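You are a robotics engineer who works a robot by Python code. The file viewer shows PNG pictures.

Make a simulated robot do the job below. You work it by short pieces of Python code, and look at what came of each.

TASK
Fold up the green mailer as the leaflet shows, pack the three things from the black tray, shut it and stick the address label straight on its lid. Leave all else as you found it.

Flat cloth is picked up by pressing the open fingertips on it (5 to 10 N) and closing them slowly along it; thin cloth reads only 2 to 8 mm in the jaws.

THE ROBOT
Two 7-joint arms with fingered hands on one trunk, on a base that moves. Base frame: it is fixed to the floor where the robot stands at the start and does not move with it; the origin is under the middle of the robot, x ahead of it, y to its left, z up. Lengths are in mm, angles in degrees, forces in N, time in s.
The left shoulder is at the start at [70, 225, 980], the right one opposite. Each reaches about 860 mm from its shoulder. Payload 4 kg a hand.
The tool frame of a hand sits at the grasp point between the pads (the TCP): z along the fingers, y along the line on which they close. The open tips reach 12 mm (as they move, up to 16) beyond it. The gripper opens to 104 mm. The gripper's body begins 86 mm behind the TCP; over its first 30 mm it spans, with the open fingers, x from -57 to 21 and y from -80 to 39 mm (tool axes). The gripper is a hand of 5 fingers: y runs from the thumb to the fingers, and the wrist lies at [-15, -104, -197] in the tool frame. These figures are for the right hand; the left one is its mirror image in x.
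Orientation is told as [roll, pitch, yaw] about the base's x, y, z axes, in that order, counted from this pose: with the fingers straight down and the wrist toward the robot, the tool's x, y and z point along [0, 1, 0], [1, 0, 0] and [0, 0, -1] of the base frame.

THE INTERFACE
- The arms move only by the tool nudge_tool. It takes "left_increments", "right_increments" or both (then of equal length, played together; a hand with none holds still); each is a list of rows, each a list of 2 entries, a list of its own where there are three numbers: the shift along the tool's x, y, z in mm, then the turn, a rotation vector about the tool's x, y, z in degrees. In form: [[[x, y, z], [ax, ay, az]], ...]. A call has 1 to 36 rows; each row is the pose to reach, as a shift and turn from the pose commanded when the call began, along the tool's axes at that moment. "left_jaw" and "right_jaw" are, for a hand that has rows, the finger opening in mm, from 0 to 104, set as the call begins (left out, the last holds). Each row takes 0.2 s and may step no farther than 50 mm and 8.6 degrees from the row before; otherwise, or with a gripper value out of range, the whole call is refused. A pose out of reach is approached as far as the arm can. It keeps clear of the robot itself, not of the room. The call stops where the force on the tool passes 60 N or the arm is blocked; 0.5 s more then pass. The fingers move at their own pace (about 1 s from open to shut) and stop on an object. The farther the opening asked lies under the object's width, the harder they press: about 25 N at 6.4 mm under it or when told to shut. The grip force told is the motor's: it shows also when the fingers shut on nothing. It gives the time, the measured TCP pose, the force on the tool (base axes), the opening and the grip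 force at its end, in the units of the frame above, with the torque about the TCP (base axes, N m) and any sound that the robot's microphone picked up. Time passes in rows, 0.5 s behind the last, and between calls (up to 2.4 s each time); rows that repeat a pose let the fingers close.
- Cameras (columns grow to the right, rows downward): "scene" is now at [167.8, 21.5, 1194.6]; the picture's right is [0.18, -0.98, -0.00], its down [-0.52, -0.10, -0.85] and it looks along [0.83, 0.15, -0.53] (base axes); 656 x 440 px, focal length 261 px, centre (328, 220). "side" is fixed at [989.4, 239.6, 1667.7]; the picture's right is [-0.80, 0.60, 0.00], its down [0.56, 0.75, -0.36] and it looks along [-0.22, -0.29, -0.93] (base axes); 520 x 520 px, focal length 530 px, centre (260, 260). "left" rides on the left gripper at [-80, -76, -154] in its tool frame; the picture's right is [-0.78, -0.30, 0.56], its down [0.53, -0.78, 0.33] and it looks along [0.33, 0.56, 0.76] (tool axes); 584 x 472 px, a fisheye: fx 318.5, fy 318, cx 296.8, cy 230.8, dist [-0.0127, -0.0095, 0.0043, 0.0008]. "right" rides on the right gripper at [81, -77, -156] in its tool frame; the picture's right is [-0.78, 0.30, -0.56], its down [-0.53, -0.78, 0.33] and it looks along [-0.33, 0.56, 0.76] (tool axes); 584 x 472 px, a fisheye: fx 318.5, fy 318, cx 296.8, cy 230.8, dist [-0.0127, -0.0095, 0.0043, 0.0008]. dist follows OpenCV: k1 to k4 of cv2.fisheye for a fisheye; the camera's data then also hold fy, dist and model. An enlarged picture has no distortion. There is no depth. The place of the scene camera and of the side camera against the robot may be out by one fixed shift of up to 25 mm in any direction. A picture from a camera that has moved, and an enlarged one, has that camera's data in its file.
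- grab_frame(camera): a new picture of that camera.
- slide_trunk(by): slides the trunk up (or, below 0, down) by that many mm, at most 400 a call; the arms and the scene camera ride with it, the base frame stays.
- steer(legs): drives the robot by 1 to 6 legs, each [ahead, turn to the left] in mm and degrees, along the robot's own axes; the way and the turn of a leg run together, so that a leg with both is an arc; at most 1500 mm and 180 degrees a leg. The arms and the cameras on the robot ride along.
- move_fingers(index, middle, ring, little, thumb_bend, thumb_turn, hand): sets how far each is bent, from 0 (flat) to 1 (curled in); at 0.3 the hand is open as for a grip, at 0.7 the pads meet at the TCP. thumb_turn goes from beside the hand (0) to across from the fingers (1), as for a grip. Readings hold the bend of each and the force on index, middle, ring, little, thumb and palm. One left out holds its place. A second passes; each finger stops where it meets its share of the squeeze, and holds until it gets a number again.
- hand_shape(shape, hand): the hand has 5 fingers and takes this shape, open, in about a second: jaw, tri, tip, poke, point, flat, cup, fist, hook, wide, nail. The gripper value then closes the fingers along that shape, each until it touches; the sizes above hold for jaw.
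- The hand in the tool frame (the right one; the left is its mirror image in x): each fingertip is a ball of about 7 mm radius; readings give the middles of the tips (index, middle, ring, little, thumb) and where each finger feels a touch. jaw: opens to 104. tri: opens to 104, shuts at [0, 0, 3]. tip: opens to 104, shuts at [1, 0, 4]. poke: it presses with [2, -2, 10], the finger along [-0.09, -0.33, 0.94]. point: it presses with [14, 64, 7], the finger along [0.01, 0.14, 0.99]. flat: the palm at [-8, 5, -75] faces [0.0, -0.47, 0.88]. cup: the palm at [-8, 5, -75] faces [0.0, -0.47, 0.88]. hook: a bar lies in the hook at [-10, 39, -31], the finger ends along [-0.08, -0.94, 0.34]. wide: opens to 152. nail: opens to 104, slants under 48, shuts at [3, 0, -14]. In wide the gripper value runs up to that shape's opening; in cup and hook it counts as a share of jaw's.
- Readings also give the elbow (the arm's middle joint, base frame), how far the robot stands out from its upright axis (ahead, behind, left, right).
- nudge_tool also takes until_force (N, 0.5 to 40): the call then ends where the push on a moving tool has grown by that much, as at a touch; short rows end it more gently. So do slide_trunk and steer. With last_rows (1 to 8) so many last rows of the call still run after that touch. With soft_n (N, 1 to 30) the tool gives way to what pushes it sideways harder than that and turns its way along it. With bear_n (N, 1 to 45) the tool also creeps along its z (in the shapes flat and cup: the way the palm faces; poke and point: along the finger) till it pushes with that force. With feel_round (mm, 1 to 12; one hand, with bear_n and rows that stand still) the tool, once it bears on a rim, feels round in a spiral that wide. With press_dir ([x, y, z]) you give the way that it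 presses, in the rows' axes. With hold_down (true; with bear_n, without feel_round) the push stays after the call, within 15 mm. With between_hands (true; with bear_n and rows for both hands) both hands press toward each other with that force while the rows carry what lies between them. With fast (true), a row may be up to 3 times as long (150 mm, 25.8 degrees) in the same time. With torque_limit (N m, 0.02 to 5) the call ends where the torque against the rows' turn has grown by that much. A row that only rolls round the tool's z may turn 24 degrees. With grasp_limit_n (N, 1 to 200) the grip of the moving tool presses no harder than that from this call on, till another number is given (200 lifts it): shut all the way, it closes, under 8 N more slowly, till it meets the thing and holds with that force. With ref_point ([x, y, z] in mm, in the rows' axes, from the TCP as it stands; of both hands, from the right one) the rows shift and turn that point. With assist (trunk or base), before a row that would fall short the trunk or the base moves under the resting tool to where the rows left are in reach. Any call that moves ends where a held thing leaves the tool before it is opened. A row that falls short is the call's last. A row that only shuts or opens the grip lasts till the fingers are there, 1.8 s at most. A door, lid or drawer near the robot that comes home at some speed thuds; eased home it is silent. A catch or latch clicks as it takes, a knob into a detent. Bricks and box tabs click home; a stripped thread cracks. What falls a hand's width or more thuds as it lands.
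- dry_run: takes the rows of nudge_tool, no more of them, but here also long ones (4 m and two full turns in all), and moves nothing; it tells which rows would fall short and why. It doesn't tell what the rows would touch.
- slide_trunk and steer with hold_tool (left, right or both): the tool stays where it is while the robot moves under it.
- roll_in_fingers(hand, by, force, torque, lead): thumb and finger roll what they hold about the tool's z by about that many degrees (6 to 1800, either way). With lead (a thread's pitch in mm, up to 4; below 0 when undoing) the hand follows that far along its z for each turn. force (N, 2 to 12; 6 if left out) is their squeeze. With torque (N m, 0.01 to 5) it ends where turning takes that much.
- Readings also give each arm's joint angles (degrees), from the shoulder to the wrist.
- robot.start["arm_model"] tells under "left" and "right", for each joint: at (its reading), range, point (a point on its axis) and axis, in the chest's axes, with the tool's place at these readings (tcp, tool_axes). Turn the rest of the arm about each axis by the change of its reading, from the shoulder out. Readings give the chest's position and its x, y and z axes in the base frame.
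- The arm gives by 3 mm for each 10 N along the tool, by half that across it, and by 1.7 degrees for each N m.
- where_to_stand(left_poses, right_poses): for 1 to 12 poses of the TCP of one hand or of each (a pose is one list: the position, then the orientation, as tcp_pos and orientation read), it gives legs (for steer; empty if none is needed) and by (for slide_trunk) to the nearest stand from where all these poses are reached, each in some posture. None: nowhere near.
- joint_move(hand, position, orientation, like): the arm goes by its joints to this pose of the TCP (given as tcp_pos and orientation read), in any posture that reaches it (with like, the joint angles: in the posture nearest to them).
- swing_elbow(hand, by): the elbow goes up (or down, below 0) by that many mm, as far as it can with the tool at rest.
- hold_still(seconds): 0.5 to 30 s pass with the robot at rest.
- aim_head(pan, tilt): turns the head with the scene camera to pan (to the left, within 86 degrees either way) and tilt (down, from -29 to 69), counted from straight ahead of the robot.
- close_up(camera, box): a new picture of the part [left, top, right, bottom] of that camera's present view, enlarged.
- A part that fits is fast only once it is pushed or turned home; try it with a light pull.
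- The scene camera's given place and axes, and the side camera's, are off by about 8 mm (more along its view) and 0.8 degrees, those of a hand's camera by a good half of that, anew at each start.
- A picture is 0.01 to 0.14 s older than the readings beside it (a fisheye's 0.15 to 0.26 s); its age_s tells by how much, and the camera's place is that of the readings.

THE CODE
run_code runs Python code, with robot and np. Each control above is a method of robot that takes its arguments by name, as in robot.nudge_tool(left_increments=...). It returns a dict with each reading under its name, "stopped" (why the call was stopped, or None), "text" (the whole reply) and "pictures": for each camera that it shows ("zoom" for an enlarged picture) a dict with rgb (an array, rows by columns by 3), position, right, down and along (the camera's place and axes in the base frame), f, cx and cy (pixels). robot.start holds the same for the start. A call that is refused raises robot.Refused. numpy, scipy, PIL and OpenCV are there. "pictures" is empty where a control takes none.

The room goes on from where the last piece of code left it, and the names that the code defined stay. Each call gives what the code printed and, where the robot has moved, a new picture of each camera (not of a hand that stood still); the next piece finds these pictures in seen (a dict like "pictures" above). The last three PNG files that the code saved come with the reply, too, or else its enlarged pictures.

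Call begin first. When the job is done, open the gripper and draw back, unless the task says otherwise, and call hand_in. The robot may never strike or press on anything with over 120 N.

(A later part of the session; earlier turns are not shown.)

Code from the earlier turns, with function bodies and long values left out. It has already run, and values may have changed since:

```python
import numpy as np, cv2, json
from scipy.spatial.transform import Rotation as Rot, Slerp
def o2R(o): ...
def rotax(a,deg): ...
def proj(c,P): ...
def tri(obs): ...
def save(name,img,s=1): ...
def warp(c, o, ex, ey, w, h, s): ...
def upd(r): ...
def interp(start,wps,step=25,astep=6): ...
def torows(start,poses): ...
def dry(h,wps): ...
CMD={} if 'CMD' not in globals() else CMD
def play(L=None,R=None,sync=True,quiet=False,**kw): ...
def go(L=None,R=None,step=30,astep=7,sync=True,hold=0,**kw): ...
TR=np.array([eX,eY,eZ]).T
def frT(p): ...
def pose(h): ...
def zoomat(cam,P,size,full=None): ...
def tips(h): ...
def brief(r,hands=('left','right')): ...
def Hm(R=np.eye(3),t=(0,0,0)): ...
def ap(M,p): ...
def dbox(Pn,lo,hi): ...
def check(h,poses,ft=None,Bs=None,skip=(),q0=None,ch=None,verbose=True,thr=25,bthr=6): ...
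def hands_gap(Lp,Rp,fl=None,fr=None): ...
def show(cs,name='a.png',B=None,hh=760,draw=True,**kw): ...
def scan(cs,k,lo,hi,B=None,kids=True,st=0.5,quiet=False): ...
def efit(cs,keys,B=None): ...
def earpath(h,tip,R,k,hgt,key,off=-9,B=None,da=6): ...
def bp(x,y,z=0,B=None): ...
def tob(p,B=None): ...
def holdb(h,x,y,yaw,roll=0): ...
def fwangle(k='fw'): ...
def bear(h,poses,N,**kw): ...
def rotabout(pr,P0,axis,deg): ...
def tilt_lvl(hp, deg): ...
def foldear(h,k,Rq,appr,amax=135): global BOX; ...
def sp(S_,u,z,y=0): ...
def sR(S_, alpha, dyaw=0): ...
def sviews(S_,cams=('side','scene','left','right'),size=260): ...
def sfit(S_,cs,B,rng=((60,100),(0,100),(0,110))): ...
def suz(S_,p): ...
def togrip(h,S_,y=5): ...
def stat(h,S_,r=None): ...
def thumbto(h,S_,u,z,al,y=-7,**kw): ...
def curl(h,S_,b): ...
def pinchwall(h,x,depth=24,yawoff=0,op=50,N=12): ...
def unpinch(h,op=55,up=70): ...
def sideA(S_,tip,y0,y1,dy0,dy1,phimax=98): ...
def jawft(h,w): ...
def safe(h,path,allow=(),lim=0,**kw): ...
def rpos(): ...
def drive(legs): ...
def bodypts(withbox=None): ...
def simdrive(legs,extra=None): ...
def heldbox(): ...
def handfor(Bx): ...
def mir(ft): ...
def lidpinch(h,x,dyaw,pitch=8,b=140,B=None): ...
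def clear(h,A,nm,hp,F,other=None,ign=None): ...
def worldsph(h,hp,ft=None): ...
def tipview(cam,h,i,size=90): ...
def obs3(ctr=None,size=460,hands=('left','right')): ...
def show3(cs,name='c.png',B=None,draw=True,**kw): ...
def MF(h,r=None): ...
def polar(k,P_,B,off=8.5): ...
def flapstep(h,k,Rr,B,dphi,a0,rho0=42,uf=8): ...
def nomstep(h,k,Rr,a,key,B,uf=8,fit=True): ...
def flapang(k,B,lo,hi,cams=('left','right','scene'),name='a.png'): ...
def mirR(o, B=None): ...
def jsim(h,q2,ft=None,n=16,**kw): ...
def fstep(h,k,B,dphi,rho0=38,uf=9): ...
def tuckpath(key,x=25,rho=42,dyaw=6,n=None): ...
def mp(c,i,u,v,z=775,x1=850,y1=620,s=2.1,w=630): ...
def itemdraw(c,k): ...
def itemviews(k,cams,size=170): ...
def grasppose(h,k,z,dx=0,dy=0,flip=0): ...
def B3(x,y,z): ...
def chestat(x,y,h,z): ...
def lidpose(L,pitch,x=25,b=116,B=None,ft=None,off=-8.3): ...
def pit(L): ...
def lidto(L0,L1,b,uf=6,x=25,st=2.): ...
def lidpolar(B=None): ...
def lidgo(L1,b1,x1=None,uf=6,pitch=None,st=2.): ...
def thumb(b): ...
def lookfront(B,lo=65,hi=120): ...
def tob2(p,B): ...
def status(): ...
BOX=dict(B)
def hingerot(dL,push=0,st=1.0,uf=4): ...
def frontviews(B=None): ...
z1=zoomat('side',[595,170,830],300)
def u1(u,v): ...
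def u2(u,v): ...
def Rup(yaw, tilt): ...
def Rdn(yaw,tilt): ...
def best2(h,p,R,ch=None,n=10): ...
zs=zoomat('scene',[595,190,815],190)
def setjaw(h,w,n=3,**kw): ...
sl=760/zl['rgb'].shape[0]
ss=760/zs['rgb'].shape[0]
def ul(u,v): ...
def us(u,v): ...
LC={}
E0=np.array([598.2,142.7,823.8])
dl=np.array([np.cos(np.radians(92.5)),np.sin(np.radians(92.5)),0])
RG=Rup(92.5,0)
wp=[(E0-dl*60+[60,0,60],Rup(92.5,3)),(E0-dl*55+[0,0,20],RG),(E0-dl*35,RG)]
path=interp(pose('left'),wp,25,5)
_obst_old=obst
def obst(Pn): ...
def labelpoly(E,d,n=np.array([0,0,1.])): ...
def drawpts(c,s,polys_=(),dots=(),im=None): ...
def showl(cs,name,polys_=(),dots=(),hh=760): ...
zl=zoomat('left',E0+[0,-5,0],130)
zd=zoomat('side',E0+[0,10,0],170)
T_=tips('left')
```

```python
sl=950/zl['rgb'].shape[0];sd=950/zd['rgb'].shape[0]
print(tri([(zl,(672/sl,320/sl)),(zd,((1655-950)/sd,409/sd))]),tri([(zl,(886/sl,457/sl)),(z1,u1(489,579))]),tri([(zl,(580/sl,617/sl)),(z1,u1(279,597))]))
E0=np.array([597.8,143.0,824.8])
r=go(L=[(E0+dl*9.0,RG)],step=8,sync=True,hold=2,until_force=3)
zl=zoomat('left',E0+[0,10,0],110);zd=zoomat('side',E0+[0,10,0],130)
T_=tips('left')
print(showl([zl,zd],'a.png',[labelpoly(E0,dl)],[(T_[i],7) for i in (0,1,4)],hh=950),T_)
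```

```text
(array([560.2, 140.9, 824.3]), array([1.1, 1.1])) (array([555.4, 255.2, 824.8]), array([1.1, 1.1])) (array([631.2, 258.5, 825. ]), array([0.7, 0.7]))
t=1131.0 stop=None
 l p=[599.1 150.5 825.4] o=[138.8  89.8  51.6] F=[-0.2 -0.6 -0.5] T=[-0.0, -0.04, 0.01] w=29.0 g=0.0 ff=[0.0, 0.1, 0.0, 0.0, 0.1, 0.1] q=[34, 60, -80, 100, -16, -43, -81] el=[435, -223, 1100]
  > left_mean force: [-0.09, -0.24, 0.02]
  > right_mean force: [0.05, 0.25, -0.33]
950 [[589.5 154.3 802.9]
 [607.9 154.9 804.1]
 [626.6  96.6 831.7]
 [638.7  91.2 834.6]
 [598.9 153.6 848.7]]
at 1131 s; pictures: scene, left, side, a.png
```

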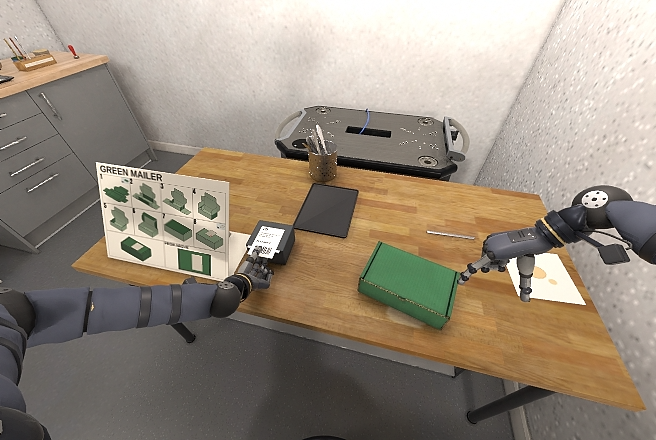

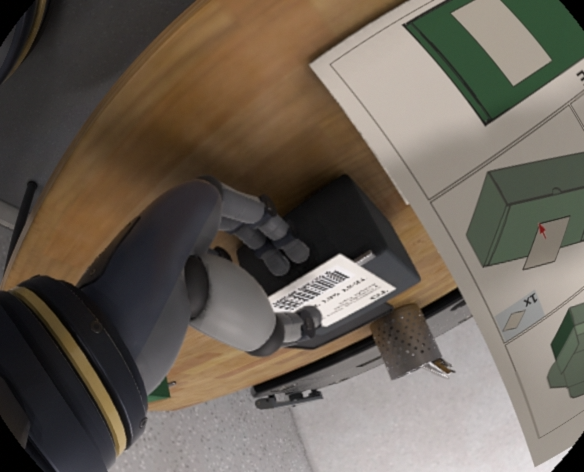

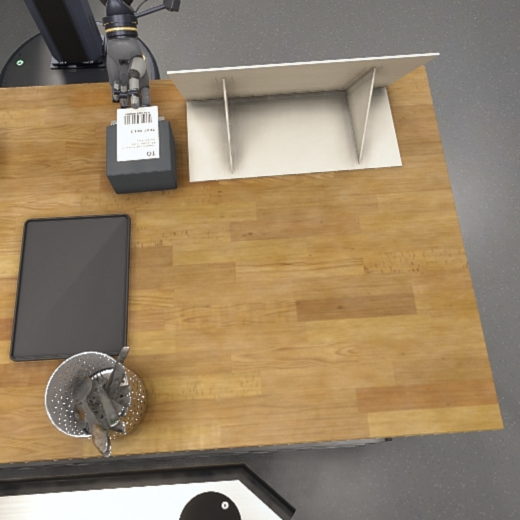

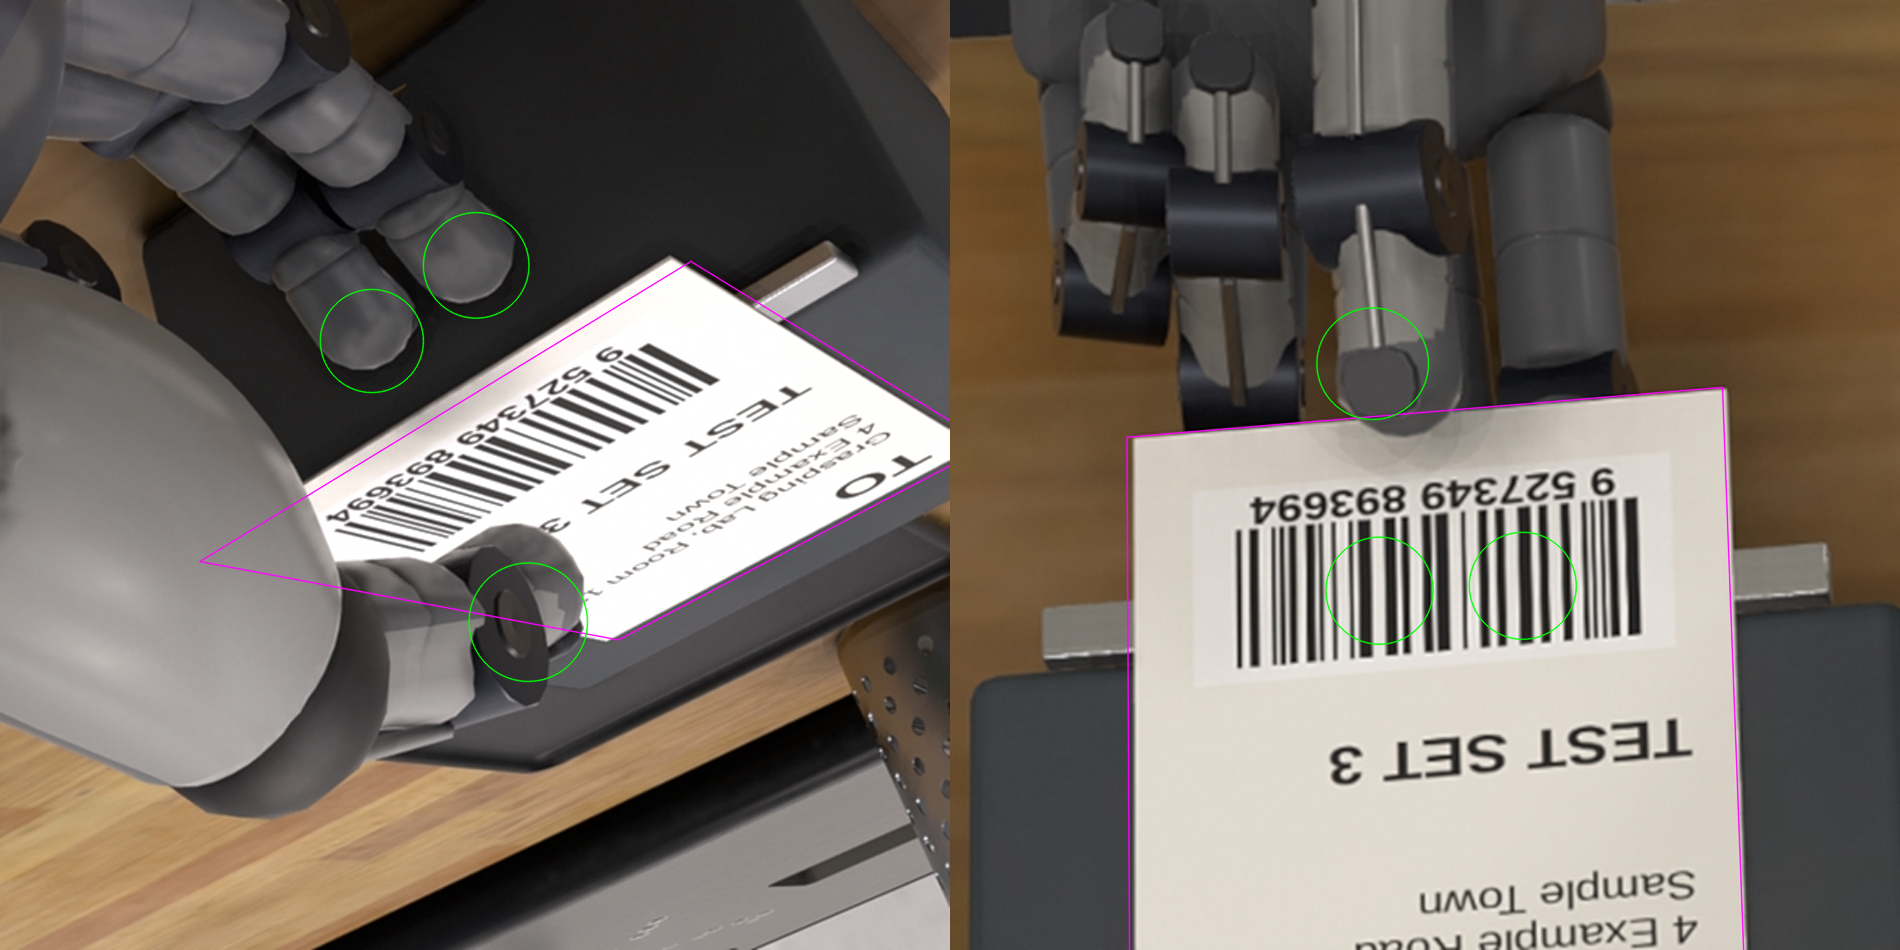

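```python
r=setjaw('left',10,grasp_limit_n=7);brief(r,['left']);print(r['left_fingertips'])
r=setjaw('left',0,n=6,grasp_limit_n=7);brief(r,['left']);print(r['left_fingertips'])
r=upd(robot.hold_still(seconds=1));brief(r,['left']);print(r['left_fingertips'])
zl=zoomat('left',E0+[0,10,0],110);zd=zoomat('side',E0+[0,40,0],170)
T_=tips('left')
print(showl([zl,zd],'a.png',[labelpoly(E0,dl)],[(T_[i],7) for i in (0,1,4)],hh=950),T_)
```

```text
t=1132.7 stop=None
 l p=[599.  150.5 825.4] o=[139.6  89.8  52.1] F=[1.  0.9 0.6] T=[-0.03, 0.01, -0.02] w=8.8 g=0.0 ff=[0.1, 0.1, 0.1, 0.0, 0.1, 0.0] q=[34, 60, -80, 100, -16, -43, -81] el=[435, -223, 1100]
  > left_mean force: [0.13, -0.24, -0.03]
  > right_mean force: [0.11, -0.26, 0.18]
[[-8.4, 11.6, 3.7], [8.3, 12.1, 4.3], [24.9, -6.4, -55.2], [35.6, -8.9, -62.0], [-0.1, -12.9, 4.0]]
t=1134.5 stop=None
 l p=[599.  151.  825.9] o=[149.5  89.9  62.2] F=[-0.5  1.5  1.5] T=[0.03, -0.03, -0.03] w=0.0 g=7.4 ff=[1.9, 2.2, 0.1, 0.0, 6.2, 0.1] q=[34, 60, -80, 100, -16, -43, -81] el=[435, -224, 1101]
  > left_mean force: [0.28, 0.44, 1.01]
  > left_touch: [[-7.6, 0.1, 2.8], [8.8, -0.4, 3.4], -, -, [-0.4, -0.6, 3.4]]
  > right_mean force: [-0.02, 0.12, 0.12]
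[[-7.2, 5.5, 3.2], [9.4, 5.0, 2.4], [25.8, -6.8, -62.7], [36.2, -7.6, -69.1], [0.3, -6.1, 3.9]]
t=1135.5 stop=None
 l p=[599.1 150.9 825.8] o=[144.6  89.8  57.2] F=[-0.3  0.4  3.5] T=[-0.0, -0.05, 0.0] w=0.0 g=7.0 ff=[1.9, 2.2, 0.0, 0.1, 6.0, 0.0] q=[34, 60, -80, 100, -16, -43, -81] el=[435, -224, 1101]
  > left_mean force: [0.47, 1.42, 2.07]
  > left_touch: [[-9.3, -0.5, 2.6], [9.5, 0.2, 2.6], -, -, [-1.4, -0.9, 2.9]]
  > right_mean force: [0.16, 0.2, 0.2]
[[-8.6, 5.1, 3.2], [9.4, 5.0, 2.4], [25.0, -4.0, -66.1], [36.8, -6.4, -71.5], [0.3, -6.1, 3.9]]
950 [[590.3 153.7 820.7]
 [608.4 153.7 820.8]
 [627.   86.  829.7]
 [639.1  81.1 832.1]
 [599.2 154.8 831.9]]
at 1136 s; pictures: scene, left, side, a.png
```

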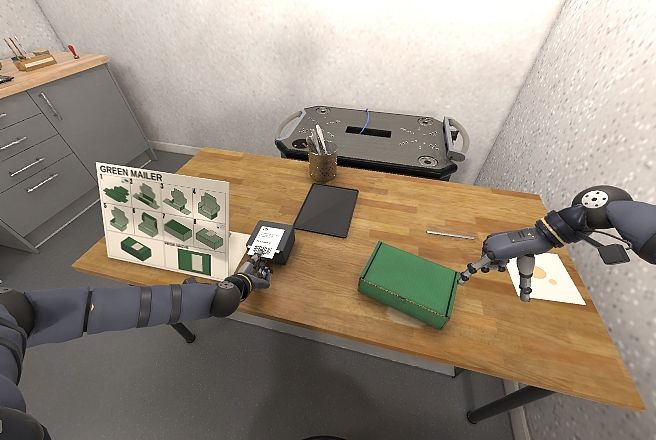

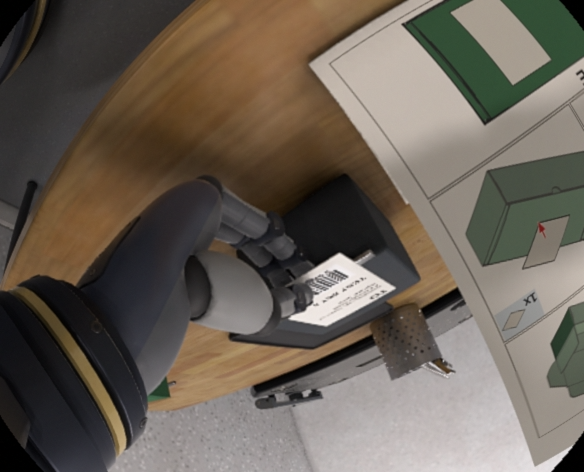

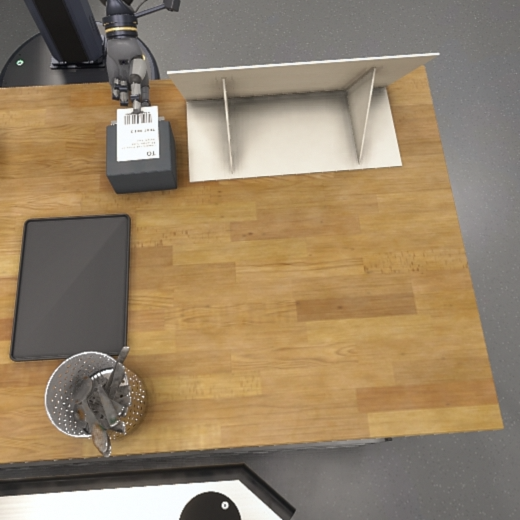

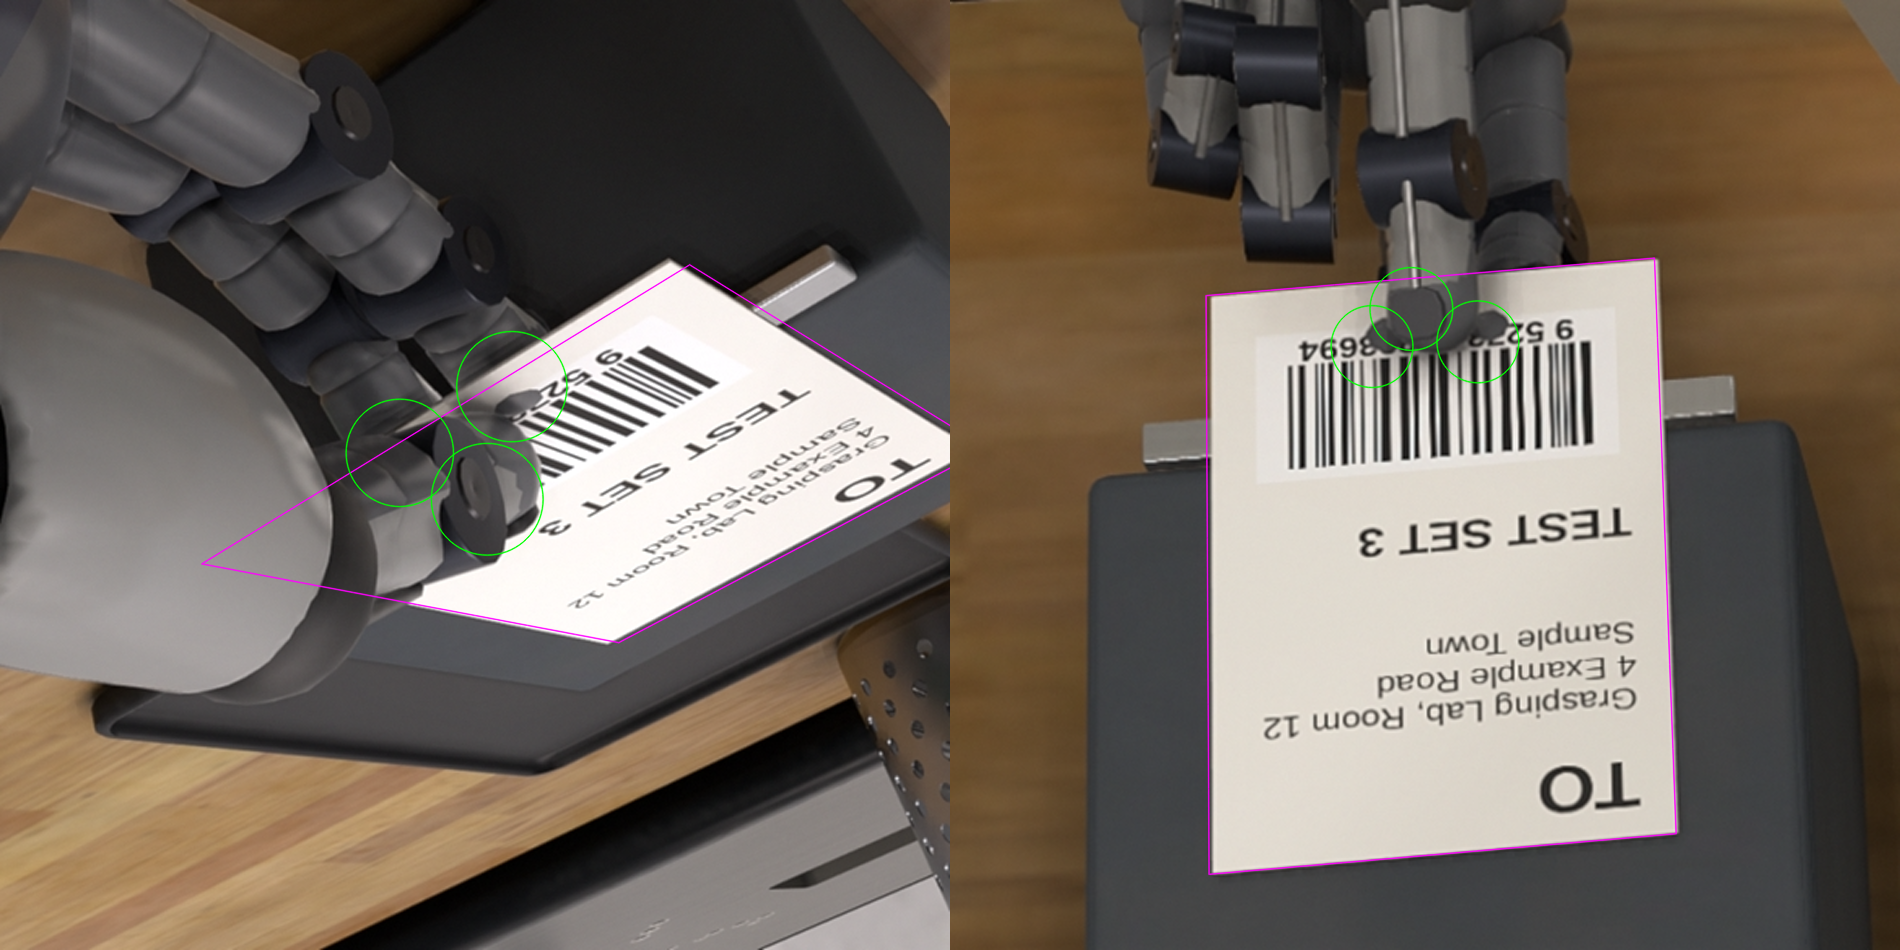

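```python
pg,Rg=CMD['left']
for d,up in ((1.5,1.0),(3,1.3),(5,1.6),(8,2)):
    r=go(L=[(pg-dl*d+[0,0,up],Rg)],sync=False,hold=2,quiet=True)
    print(d,pose('left')[0],MF('left'),r['left_finger forces'],r['stopped'],[l for l in r['text'].split('\n') if 'heard' in l or 'sound' in l])
    if r['stopped'] or np.linalg.norm(MF('left'))>6: break
zl=zoomat('left',E0+[0,10,0],130);zd=zoomat('side',E0+[0,40,0],190)
T_=tips('left')
print(showl([zl,zd],'a.png',[labelpoly(E0,dl)],[(T_[i],7) for i in (0,1,4)],hh=950),T_)
```

```text
1.5 [598.3 150.2 826. ] [-0.5  1.9  0.4] [2.4, 2.9, 0.0, 0.0, 5.3, 0.1] None []
3 [598.9 147.4 827.1] [ 0.4 -0.3 -0. ] [2.5, 2.8, 0.0, 0.0, 5.4, 0.1] None []
5 [597.8 147.2 825.9] [0.3 0.4 0. ] [2.8, 2.9, 0.0, 0.0, 5.5, 0.0] None []
8 [598.  143.7 826.4] [0.3 0.1 0.1] [2.9, 2.9, 0.1, 0.0, 5.7, 0.1] None []
950 [[589.3 147.1 820.3]
 [606.8 146.6 821. ]
 [625.9  78.8 830.3]
 [637.9  73.9 832.7]
 [597.9 145.4 832.5]]
at 1138 s; pictures: scene, left, side, a.png
```

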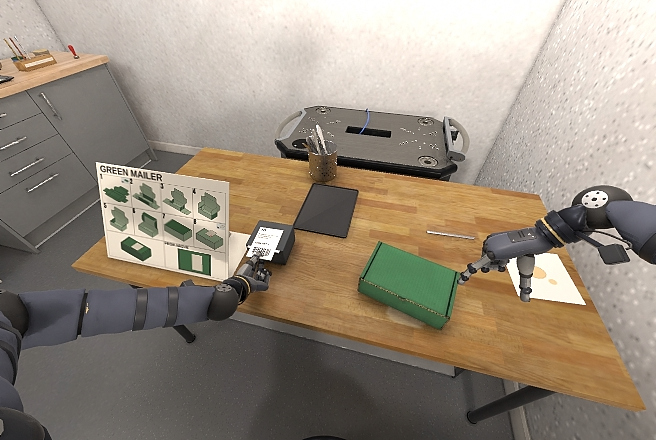

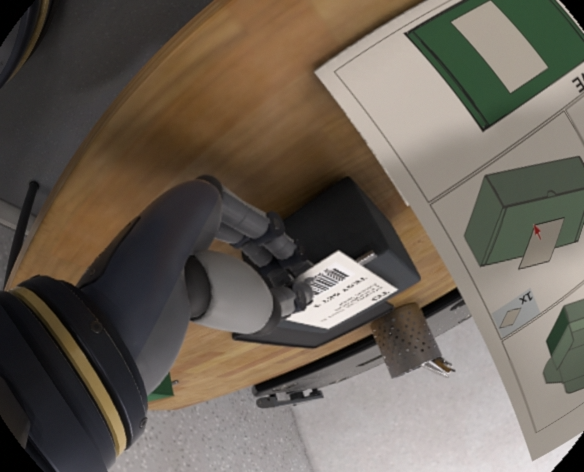

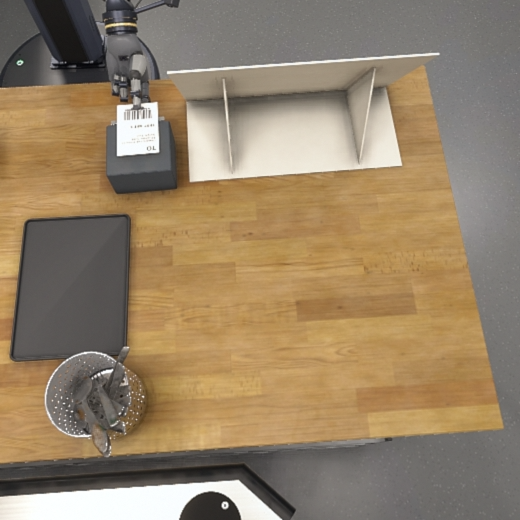

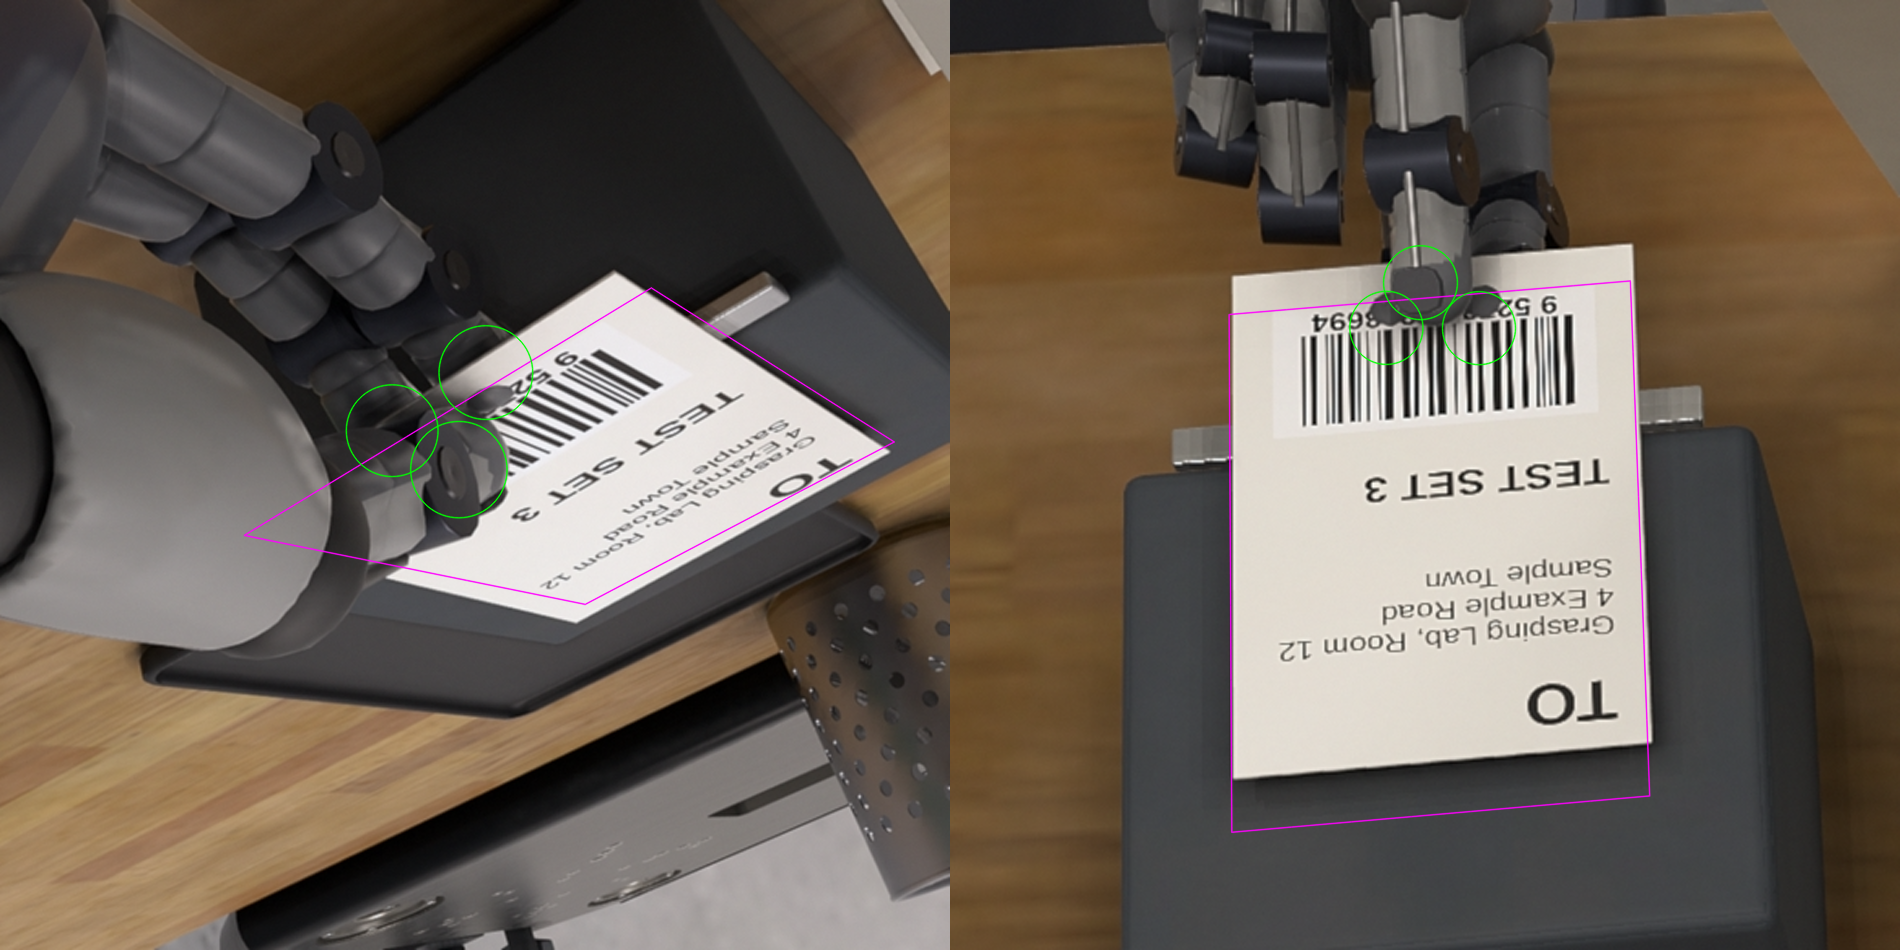

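```python
r=go(L=[(pg-dl*14+[0,0,12],Rg),(pg-dl*20+[10,0,45],Rg)],step=10,sync=False,hold=2)
p,R=pose('left')
Lp=labelpoly(p-R[:,2]*8,R[:,2],-R[:,1])
zl=zoomat('left',Lp.mean(0)-R[:,2]*20,150);zd=zoomat('side',Lp.mean(0),190);zs=zoomat('scene',Lp.mean(0),190)
print(showl([zl,zd],'a.png',[Lp],[],hh=950));showl([zs],'b.png',[Lp])
```

```text
t=1140.1 stop=None
 l p=[609.4 129.6 869.9] o=[130.9  89.9  43.6] F=[ 0.5 -0.3 -0.1] T=[0.04, 0.01, -0.03] w=0.0 g=6.7 ff=[2.8, 2.8, 0.0, 0.0, 5.7, 0.0] q=[35, 65, -79, 112, -11, -49, -84] el=[420, -236, 1126]
  > left_mean force: [0.16, 0.05, -0.08]
  > left_touch: [[-8.8, -0.1, 2.9], [7.6, -0.6, 2.6], -, -, [-0.1, -0.5, 3.9]]
  > right_mean force: [0.02, 0.1, 0.22]
950
at 1140 s; pictures: scene, left, side, a.png, b.png
```

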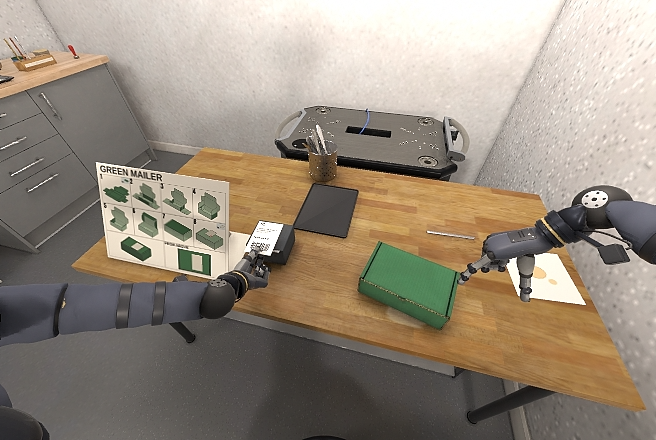

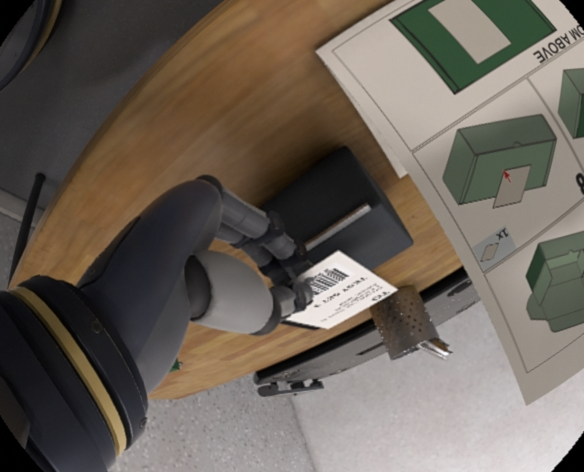

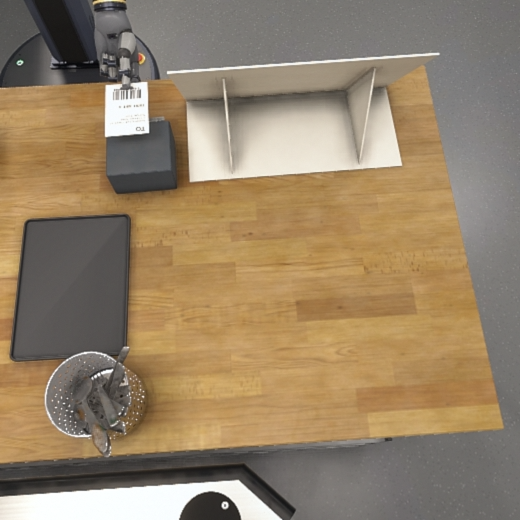

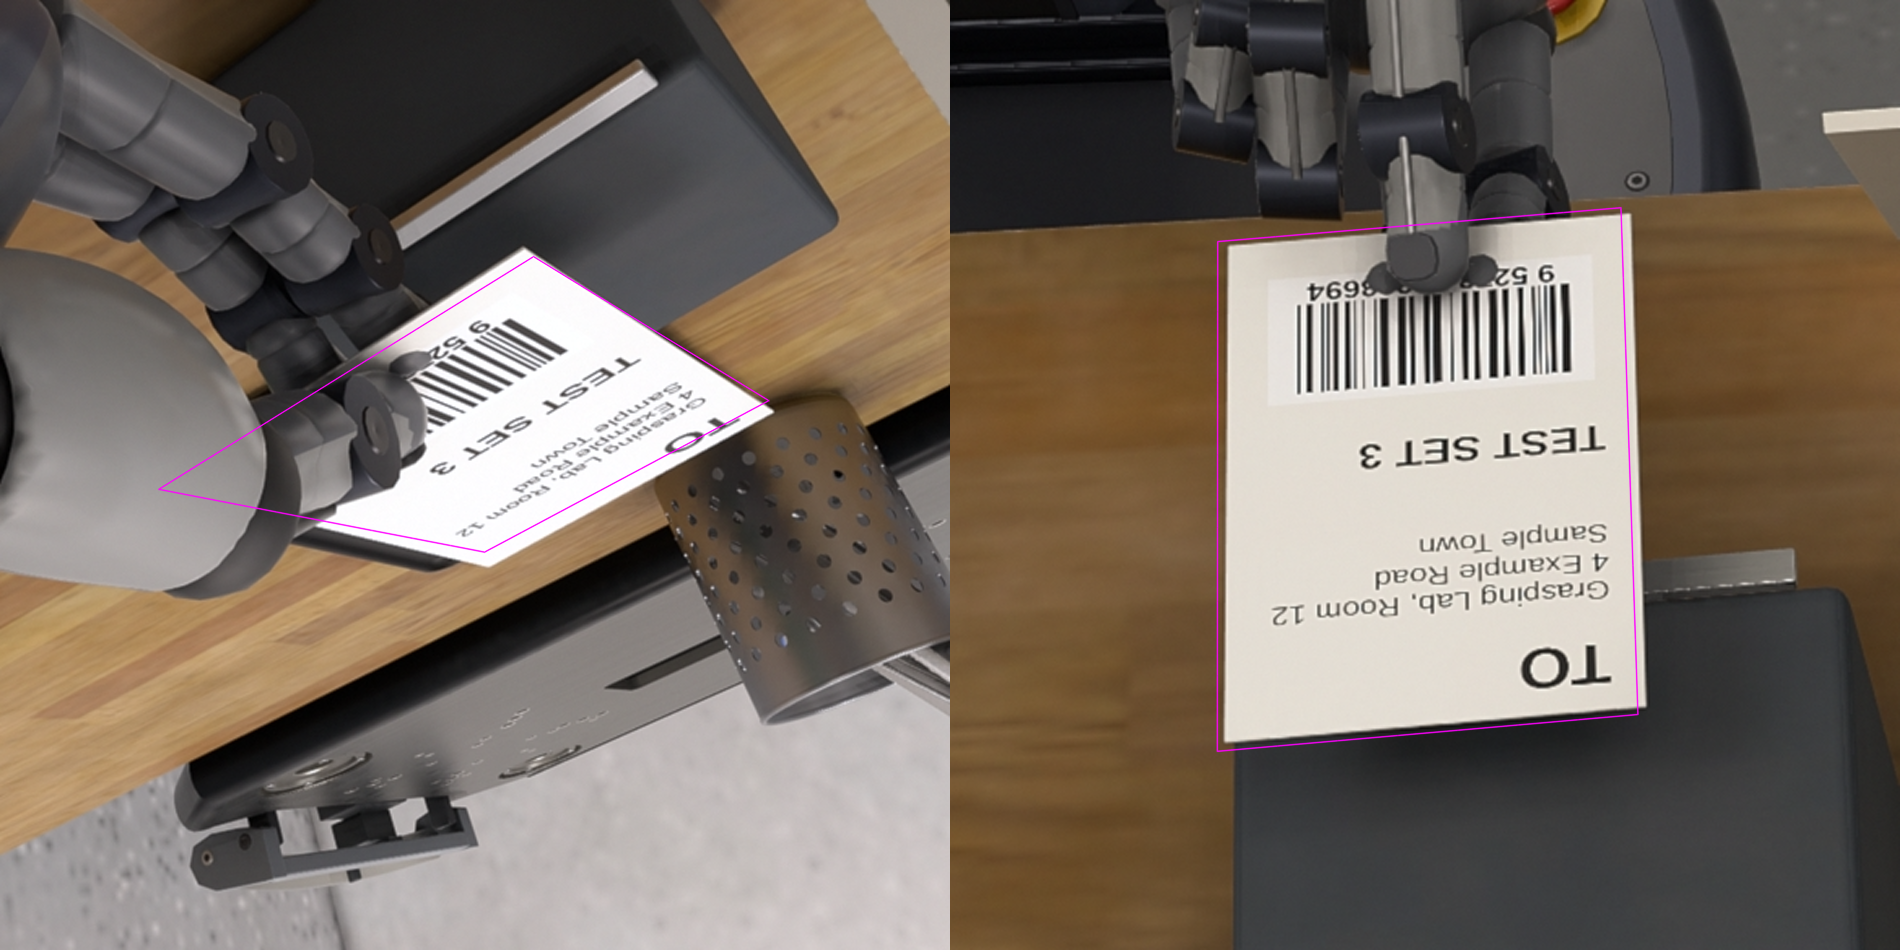

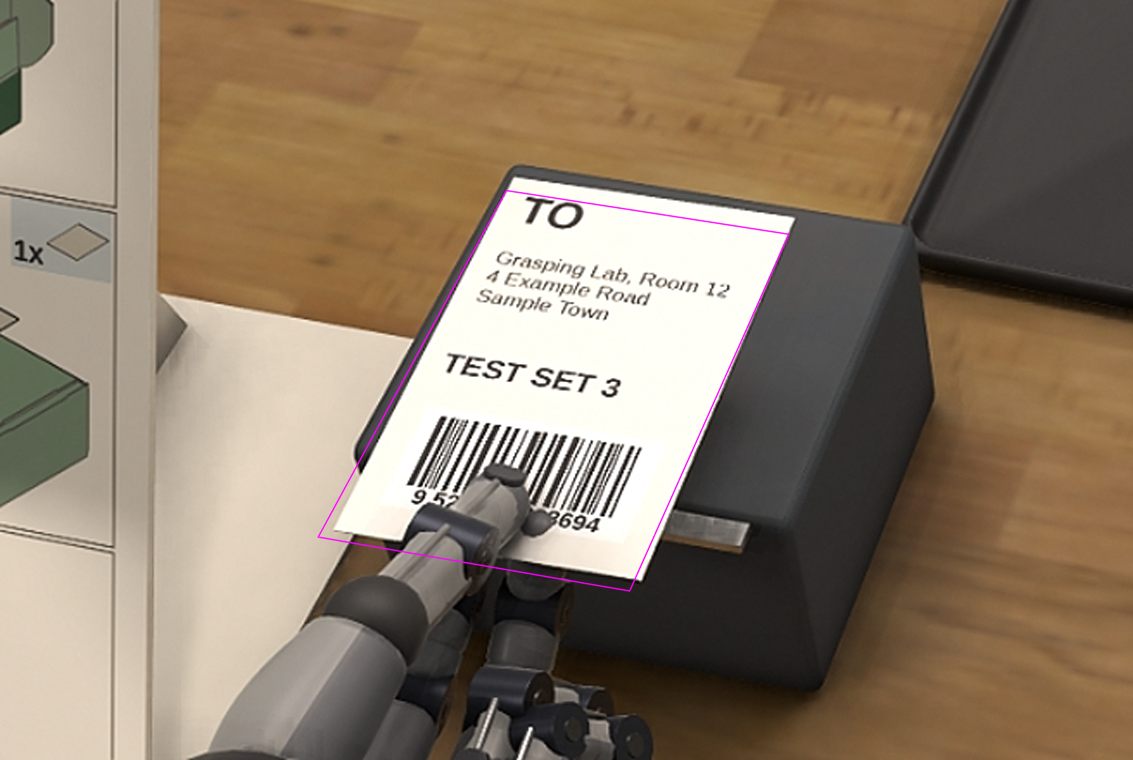

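```python
from scipy.optimize import least_squares
LW,LL=38.2,114.3
LCOR={'BL':(-LW,0,0),'BR':(LW,0,0),'TR':(LW,LL,0),'TL':(-LW,LL,0)}
def fitlabel(obs,M0):
    def mk(x): return M0@Hm(Rot.from_rotvec(np.radians(x[3:])).as_matrix(),x[:3])
    def f(x):
        M=mk(x);res=[]
        for c,uv,k in obs:
            Pq=ap(M,LCOR[k]);res+=list((proj(c,Pq)-uv)*np.linalg.norm(Pq-c['position'])/c['f'])
        return np.r_[res,x*0.01]
    s=least_squares(f,np.zeros(6));print('dx',s.x,'res',np.round(s.fun[:-6],1));return mk(s.x)
def HP(pr): return Hm(pr[1],pr[0])
LT0=Hm(np.array([[1,0,0],[0,0,1],[0,-1,0]],float).T,(0,0,-8))   # label frame in tool frame
sl=950/zl['rgb'].shape[0];sd=950/zd['rgb'].shape[0]
ob=[(zl,np.array(u)/sl,k) for k,u in (('BL',(523,247)),('TL',(774,411)),('TR',(491,567)))]+[(zd,(np.array(u)-[950,0])/sd,k) for k,u in (('BL',(1631,213)),('BR',(1228,247)),('TR',(1224,742)),('TL',(1646,706)))]
ML=fitlabel(ob,HP(pose('left'))@LT0)
LT=np.linalg.inv(HP(pose('left')))@ML;print(np.round(LT,3).tolist())
ML2=fitlabel(ob[:3],HP(pose('left'))@LT0)
# target: far edge at box (20,56.6), tilt alpha
def labtarget(alpha,dz=0,B=None,x=20.0,y=56.6,zl_=824.3,yaw=0):
    B=B or BOX;Rb=rotax([0,0,1],B['yaw']+yaw)@rotax([1,0,0],-alpha+1e-9);far=bp(x,y,0,B)*[1,1,0]+[0,0,zl_+dz]
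    return Hm(Rb,far-Rb@[0,LL,0])
def tool4(ML_): M=ML_@np.linalg.inv(LT);return (M[:3,3].copy(),M[:3,:3].copy())
for a in (12,14,16,18):
    pp=tool4(labtarget(a));print(a,pp[0],tob(pp[0]));check('left',[pp],q0=[50,5,-89,85,14,-72,-103],bthr=12)
```

```text
dx [-0.8 -0.2 -1.9  2.4 -0.5  0.2] res [ 1.2 -0.9  1.  -0.7  0.5 -1.  -0.8  0.2 -0.8 -0.1 -1.  -0.4 -0.9 -0.4]
[[1.0, -0.003, -0.009, -0.765], [-0.009, -0.042, -0.999, 1.931], [0.003, 0.999, -0.042, -8.188], [0.0, 0.0, 0.0, 1.0]]
dx [ 1.   0.6 -1.9  2.5 -0.9  0.4] res [ 0.  0.  0. -0. -0.  0.]
12 [1034.8  137.   847.9] [ 20.8 -46.8  96.6]
left rows 1 min joint margin 28 at 0 [51, 5, -90, 85, 13, -73, -103] ik err 0.0 at 0
  fw-index 4@0; fw-middle -3@0; lid-index 7@0; lid-middle 0@0; tuck-index 7@0; tuck-middle 1@0
14 [1035.   137.9  851.5] [ 20.8 -45.9 100.2]
left rows 1 min joint margin 28 at 0 [52, 5, -90, 85, 17, -73, -104] ik err 0.0 at 0
  fw-index 9@0; fw-middle 1@0; lid-index 11@0; lid-middle 5@0; tuck-index 11@0; tuck-middle 5@0
16 [1035.3  138.9  855. ] [ 20.8 -44.9 103.7]
left rows 1 min joint margin 27 at 0 [54, 4, -90, 85, 21, -74, -105] ik err 0.0 at 0
  fw-middle 6@0; lid-middle 9@0; tuck-middle 9@0
18 [1035.6  140.   858.6] [ 20.8 -43.8 107.3]
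left rows 1 min joint margin 27 at 0 [55, 4, -90, 85, 24, -75, -106] ik err 0.0 at 0
  fw-middle 11@0
at 1140 s; pictures: none, as the robot has not moved
```

```python
r=upd(robot.hand_shape(shape='poke',hand='right'));brief(r,['right']);print(r['right_fingertips'],r['right_bend'] if 'right_bend' in r else '')
CMD.pop('right',None)
RR=o2R([0,0,165.7])
Rw=[(B3(115,50,925),RR)]
pR=interp(pose('right'),Rw,25,5)
hov=tool4(labtarget(16,dz=35))
pL0=CMD['left']
Lw=[(pL0[0]+[40,-10,30],Rup(91,4)),(np.array([850,125,905.]),Rup(84,12)),(hov[0]+[-50,-5,10],hov[1]),hov]
pL=interp(pL0,Lw,18,3)
safe('right',pR);safe('left',pL);print(hands_gap(pL,[pR[-1]]),len(pL))
def dryT(h,path):
    s=pose(h);return robot.dry_run(**{h+'_increments':torows(s,path)})['text']
print(dryT('left',pL+[tool4(labtarget(16,dz=0))])[:900]);print(dryT('right',pR)[:600])
```

```text
t=1141.7 stop=None
 r p=[1168.5  120.2  951.5] o=[ 12.1   3.1 177.9] F=[-1.2 -0.  -0.7] T=[-0.0, -0.01, -0.01] w=0.0 g=0.0 ff=[0.1, 0.0, 0.0, 0.1, 0.1, 0.1] q=[78, 46, -90, 74, 120, -75, -64] el=[1388, -108, 1203]
  > left_touch: [[-8.9, 0.3, 2.6], [7.7, 0.1, 3.3], -, -, [0.1, 0.5, 2.8]]
[[2.3, 4.5, 4.4], [-8.4, -3.5, -45.1], [-25.1, -6.9, -53.2], [-38.5, -9.4, -57.3], [12.4, -0.2, -36.7]] [0.68, 0.92, 0.93, 0.93, 1.0, 0.92]
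right rows 4 min joint margin 39 at 0 [70, 44, -77, 72, 111, -76, -62] ik err 0.0 at 0
  
left rows 26 min joint margin 23 at 6 [39, 55, -76, 121, 4, -66, -100] ik err 0.0 at 25
  
(114, 25, 'middle', 'index') 26
every row is in reach
left fingertips at the last pose, as now bent (base frame): [[1163.0, -634.0, 848.0], [1174.0, -648.0, 848.0], [1139.0, -702.0, 879.0], [1144.0, -713.0, 882.0], [1170.0, -639.0, 860.0]]
every row is in reach
right fingertips at the last pose, as now bent (base frame): [[1297.0, -648.0, 920.0], [1310.0, -645.0, 969.0], [1324.0, -638.0, 977.0], [1335.0, -630.0, 981.0], [1292.0, -657.0, 961.0]]
at 1142 s; pictures: scene, right, left, side
```

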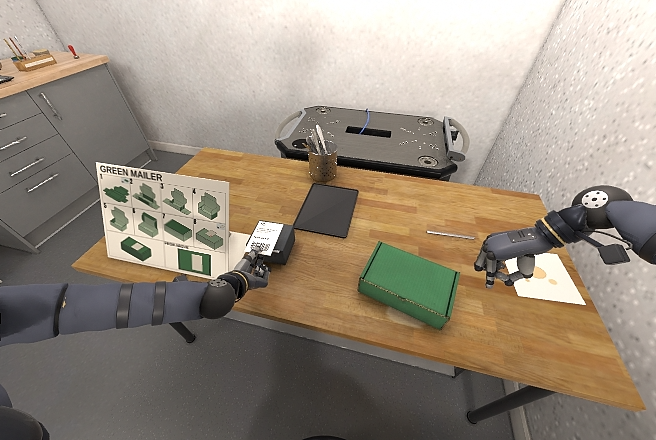

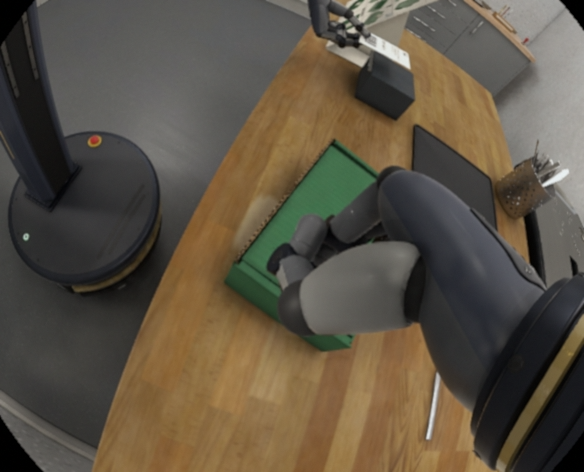

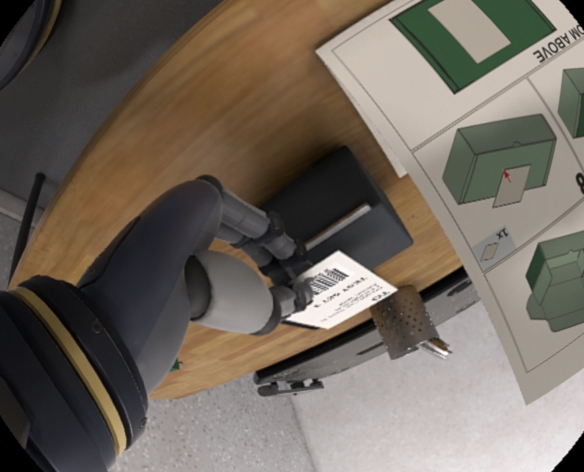

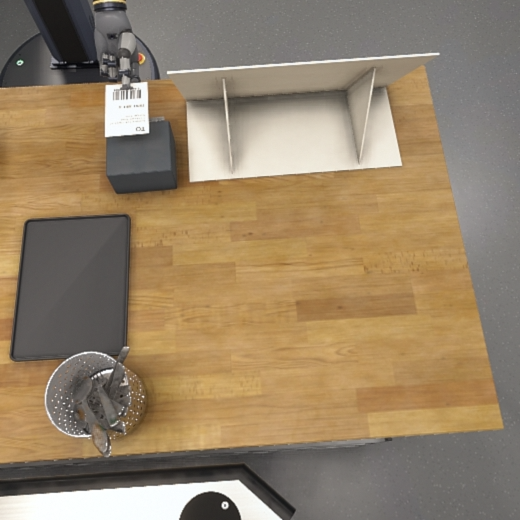

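```python
Rw=[(np.array([1125,300,905.]),o2R([8,3,172]))]
pR=interp(pose('right'),Rw,25,5);safe('right',pR)
r=play(R=pR+[pR[-1]]*2)
r=upd(robot.aim_head(pan=-10,tilt=42))
zr=zoomat('right',bp(10,0,72),290);zs=zoomat('scene',bp(10,0,72),250)
def lidmap(c,z=823,s=3.6,B=None,x0=-130,x1=130,y0=-90,y1=90):
    B=B or BOX;Rb=rotax([0,0,1],B['yaw'])
    o=bp(x0,y1,0,B)*[1,1,0]+[0,0,z];im=warp(c,o,Rb[:,0],-Rb[:,1],x1-x0,y1-y0,s).copy();return im,(lambda x,y:((x-x0)*s,(y1-y)*s))
def lidshow(cs,name,z=823,s=3.6,B=None,rects=((-119.6,119.6,-75.7,75.7),(-107.3,107.3,-70.3,74.4),(20-LW,20+LW,56.6-LL,56.6)),**kw):
    ims=[]
    for c in cs:
        im,f=lidmap(c,z,s,B,**kw)
        for a,b,c_,d in rects:
            pl=np.array([f(a,c_),f(b,c_),f(b,d),f(a,d)]);cv2.polylines(im,[np.round(pl*16).astype(np.int32)],True,(255,0,255),1,cv2.LINE_AA,4)
        ims.append(im)
    save(name,np.hstack(ims))
lidshow([zr,zs],'a.png')
show([zr,zs],'b.png',hh=760,draw=False)
```

```text
right rows 8 min joint margin 0 at 6 [77, 6, -59, 2, 93, -86, -90] ik err 58.0 at 7
  
t=1143.5 stop=None
 r p=[1139.2  245.5  920.4] o=[  9.5   3.3 173.8] F=[ 0.1 -0.  -0.6] T=[0.0, 0.01, 0.02] w=0.0 g=0.0 ff=[0.0, 0.0, 0.1, 0.1, 0.0, 0.0] q=[78, 8, -84, 5, 119, -87, -89] el=[1193, -19, 1181]
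  > left_touch: [[-9.2, 2.0, 2.8], [8.4, -0.2, 3.8], -, -, [-0.3, -0.6, 2.9]]
  > right hand out of reach, approached as far as the arm can: row 6 (row 6: the arm is stretched; short by 11.0 mm and 0.0 degrees)
at 1145 s; pictures: scene, right, side, a.png, b.png
```

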